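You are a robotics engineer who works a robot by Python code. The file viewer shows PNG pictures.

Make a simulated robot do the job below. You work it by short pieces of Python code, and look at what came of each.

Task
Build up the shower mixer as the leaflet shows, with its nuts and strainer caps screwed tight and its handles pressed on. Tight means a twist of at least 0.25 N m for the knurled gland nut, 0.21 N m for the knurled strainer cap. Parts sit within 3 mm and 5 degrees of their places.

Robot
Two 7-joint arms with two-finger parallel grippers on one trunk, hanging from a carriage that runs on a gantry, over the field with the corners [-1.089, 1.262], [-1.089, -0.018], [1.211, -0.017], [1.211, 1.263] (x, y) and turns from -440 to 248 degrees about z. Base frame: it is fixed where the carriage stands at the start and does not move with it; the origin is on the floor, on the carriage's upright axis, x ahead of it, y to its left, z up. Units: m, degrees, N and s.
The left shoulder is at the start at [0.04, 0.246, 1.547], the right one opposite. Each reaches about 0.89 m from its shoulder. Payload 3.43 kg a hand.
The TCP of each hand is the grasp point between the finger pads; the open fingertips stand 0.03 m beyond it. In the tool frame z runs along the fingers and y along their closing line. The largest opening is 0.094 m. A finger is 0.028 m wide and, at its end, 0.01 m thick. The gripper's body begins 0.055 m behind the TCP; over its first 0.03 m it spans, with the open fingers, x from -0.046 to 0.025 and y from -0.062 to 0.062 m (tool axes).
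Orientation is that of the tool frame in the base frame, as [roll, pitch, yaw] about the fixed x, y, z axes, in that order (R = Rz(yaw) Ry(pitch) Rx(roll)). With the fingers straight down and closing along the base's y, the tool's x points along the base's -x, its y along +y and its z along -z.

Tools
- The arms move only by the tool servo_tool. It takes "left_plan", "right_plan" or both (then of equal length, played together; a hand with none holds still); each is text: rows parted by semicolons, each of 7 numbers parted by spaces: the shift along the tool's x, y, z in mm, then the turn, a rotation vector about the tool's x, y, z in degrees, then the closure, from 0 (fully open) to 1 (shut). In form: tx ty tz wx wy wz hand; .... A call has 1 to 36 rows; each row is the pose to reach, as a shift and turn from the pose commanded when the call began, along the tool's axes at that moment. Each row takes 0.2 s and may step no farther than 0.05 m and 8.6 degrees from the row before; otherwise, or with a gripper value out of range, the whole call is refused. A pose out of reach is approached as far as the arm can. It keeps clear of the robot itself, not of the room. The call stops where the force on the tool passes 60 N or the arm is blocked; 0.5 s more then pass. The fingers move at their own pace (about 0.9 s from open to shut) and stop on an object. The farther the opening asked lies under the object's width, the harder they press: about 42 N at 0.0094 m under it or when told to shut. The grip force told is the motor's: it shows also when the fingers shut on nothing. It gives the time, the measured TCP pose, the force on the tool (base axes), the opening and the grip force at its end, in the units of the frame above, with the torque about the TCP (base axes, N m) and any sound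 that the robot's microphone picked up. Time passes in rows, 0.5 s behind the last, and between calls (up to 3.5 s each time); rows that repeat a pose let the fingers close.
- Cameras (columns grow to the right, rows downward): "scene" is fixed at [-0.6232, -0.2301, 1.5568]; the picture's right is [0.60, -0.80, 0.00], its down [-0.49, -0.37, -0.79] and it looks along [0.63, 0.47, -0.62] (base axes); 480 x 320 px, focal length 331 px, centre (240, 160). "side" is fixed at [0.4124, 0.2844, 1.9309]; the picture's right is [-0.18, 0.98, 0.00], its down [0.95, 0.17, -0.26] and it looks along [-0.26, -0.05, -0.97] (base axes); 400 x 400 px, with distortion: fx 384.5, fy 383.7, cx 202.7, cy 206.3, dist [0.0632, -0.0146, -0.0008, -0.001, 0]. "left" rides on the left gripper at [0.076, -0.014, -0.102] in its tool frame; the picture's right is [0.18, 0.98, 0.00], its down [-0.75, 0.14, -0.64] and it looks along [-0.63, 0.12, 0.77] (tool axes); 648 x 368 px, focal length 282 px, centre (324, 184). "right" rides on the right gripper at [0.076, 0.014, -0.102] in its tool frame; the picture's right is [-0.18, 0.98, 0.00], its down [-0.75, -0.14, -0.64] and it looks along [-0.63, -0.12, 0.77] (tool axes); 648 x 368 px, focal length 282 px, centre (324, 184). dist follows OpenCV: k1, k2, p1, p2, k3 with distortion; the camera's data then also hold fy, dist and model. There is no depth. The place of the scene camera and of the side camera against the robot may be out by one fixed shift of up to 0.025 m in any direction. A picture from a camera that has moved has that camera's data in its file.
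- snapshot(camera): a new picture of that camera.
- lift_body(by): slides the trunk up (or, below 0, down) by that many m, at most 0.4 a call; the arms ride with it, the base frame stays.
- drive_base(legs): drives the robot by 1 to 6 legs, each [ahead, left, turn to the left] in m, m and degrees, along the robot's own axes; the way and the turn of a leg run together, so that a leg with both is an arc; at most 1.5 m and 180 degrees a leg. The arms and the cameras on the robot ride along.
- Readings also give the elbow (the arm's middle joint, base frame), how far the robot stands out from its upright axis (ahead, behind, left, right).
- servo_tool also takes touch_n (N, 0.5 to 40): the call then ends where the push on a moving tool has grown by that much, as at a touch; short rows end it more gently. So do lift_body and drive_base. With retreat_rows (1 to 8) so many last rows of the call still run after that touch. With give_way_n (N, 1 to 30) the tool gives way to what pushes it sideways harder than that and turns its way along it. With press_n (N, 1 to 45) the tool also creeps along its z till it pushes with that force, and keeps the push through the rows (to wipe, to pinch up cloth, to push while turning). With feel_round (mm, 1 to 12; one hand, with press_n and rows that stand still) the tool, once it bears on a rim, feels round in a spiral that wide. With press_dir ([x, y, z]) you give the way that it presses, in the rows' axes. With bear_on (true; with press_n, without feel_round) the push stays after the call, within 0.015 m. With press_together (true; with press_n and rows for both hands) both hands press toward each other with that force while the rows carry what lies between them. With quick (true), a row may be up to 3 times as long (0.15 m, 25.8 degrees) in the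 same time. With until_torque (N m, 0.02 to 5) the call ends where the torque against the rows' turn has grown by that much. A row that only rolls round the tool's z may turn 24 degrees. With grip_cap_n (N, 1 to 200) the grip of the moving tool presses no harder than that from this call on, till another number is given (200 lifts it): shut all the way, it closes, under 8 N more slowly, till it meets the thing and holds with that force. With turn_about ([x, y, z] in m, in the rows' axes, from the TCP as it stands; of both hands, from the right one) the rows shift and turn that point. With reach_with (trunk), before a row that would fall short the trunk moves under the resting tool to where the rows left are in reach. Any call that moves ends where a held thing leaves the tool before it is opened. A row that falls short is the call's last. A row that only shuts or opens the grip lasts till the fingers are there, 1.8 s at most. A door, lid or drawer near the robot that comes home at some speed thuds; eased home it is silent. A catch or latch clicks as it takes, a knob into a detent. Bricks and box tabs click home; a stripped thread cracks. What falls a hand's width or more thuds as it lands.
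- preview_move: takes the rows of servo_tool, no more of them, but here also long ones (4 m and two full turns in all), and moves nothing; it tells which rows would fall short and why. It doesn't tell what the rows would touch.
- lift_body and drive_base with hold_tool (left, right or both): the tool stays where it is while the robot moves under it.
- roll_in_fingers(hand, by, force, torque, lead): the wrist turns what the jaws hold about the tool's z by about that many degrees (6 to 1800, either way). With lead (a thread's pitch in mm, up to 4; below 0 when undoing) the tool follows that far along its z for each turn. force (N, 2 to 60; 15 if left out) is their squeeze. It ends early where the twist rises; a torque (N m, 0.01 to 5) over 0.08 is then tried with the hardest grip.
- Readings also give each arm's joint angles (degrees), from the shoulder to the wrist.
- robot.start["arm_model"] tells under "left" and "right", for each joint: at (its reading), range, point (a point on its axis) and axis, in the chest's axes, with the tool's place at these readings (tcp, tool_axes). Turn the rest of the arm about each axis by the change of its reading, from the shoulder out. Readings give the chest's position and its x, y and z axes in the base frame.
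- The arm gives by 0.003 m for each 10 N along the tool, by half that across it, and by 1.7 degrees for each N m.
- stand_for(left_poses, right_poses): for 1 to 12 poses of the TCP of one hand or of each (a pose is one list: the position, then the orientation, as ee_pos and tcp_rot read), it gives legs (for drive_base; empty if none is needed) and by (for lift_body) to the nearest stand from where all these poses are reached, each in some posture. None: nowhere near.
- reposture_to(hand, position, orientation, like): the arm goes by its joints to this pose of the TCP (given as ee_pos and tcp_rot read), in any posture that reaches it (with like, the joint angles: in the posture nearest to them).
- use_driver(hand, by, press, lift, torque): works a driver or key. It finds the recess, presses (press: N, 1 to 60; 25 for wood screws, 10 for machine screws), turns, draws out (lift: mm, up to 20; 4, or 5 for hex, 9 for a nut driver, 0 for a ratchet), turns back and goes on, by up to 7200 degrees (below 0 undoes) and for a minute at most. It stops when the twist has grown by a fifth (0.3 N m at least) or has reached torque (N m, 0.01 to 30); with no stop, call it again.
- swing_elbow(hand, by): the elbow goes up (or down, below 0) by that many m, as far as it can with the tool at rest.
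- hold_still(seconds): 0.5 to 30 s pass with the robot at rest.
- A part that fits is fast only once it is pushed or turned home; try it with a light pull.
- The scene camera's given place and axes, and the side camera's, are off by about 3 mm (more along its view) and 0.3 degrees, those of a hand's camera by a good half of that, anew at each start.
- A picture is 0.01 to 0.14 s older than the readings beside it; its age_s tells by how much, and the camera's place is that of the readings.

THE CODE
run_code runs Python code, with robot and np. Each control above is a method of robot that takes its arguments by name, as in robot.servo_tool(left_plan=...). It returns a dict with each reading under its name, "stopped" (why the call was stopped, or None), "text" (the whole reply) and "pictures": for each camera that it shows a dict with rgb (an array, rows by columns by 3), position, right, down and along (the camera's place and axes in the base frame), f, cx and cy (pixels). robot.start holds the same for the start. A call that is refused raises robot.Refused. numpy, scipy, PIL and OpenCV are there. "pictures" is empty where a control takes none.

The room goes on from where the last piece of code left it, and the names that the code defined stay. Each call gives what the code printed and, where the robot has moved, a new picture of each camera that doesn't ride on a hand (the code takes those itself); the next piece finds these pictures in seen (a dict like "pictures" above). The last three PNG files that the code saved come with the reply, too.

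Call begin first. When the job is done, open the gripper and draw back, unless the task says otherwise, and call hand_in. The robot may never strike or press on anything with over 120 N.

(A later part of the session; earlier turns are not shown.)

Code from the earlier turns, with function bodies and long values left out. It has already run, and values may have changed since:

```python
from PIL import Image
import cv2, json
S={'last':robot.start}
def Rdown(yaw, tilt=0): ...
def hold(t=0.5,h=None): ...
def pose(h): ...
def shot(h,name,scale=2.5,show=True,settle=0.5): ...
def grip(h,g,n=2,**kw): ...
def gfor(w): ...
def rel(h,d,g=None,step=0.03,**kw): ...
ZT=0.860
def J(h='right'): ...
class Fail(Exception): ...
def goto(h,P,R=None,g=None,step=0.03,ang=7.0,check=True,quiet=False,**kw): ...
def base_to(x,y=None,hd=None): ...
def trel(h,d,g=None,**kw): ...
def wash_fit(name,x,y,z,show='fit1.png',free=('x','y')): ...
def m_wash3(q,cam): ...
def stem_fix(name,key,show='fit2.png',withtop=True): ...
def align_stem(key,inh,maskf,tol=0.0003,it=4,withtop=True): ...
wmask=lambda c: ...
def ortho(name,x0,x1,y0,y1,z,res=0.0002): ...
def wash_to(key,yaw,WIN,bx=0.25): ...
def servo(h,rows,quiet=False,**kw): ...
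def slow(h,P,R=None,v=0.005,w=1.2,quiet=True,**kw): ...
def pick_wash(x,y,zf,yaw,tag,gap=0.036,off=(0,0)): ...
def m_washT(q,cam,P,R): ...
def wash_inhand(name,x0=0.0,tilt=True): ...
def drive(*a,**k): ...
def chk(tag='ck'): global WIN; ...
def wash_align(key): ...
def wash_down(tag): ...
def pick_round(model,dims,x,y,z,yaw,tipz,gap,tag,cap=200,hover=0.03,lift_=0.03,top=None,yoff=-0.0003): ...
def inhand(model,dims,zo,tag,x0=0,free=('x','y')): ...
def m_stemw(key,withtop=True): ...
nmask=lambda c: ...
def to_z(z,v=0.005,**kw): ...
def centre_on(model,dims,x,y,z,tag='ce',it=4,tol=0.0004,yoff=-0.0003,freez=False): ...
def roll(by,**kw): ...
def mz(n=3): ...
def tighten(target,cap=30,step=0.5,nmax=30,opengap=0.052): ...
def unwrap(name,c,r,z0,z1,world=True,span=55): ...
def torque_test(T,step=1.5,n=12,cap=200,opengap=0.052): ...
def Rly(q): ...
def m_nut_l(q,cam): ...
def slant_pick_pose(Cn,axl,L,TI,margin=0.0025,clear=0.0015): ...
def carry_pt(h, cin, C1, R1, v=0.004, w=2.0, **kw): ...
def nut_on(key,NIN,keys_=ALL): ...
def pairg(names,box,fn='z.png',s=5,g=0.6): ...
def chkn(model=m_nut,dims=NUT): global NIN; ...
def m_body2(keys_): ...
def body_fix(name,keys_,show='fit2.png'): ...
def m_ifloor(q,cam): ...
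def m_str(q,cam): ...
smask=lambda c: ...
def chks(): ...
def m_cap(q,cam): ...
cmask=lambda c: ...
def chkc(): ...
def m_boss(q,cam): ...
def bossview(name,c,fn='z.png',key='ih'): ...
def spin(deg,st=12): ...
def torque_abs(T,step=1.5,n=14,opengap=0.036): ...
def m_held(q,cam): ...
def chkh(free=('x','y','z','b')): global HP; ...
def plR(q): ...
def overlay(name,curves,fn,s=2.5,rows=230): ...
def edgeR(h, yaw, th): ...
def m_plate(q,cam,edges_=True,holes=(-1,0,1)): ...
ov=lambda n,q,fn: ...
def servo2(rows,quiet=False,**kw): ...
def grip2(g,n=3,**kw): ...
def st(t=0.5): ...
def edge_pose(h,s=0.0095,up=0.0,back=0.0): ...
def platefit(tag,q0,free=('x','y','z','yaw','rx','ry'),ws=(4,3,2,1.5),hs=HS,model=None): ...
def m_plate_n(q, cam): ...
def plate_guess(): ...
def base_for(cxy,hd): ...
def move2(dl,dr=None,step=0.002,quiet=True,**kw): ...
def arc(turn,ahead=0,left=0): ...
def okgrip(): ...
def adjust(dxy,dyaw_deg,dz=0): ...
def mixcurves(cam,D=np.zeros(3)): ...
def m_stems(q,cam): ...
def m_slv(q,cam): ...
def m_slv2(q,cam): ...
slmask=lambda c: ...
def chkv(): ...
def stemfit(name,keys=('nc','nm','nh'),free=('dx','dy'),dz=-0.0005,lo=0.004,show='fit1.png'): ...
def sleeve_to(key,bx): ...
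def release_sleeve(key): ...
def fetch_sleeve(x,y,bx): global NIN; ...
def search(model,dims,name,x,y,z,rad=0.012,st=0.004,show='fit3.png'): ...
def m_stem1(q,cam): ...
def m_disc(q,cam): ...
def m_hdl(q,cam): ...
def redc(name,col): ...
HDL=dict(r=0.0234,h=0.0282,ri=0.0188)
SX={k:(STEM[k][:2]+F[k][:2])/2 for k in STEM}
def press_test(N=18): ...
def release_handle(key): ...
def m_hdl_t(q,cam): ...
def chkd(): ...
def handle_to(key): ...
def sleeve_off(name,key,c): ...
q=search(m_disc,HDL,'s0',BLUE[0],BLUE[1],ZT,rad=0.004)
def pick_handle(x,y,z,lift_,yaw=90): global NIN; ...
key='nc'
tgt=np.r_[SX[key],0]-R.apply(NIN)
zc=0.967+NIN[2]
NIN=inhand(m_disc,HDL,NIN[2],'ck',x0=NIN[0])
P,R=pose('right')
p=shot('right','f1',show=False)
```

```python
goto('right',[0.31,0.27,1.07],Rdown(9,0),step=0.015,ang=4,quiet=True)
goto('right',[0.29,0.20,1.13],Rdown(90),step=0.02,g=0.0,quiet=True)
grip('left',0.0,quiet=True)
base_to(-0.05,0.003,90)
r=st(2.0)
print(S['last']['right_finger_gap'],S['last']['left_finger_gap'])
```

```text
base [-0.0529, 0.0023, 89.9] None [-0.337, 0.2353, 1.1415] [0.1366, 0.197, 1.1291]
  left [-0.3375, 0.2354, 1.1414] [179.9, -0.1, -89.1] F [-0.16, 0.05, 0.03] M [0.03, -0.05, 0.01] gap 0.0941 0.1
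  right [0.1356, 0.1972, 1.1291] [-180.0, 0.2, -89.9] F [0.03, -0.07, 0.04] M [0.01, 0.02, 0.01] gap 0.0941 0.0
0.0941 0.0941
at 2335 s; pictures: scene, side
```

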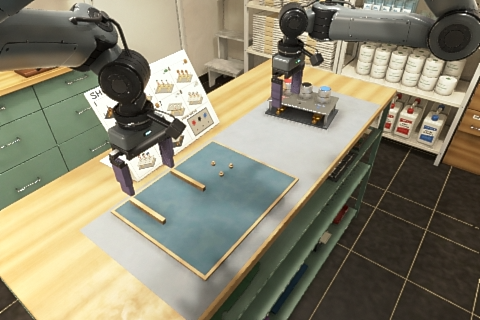

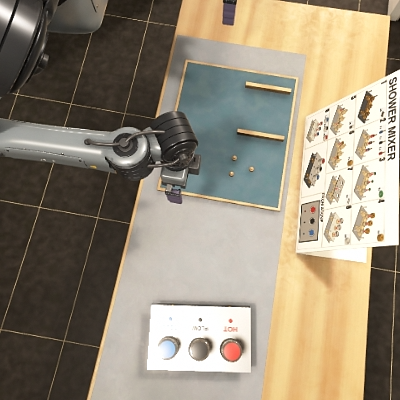

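Request:
hand_in()

```text
Handed in.
```

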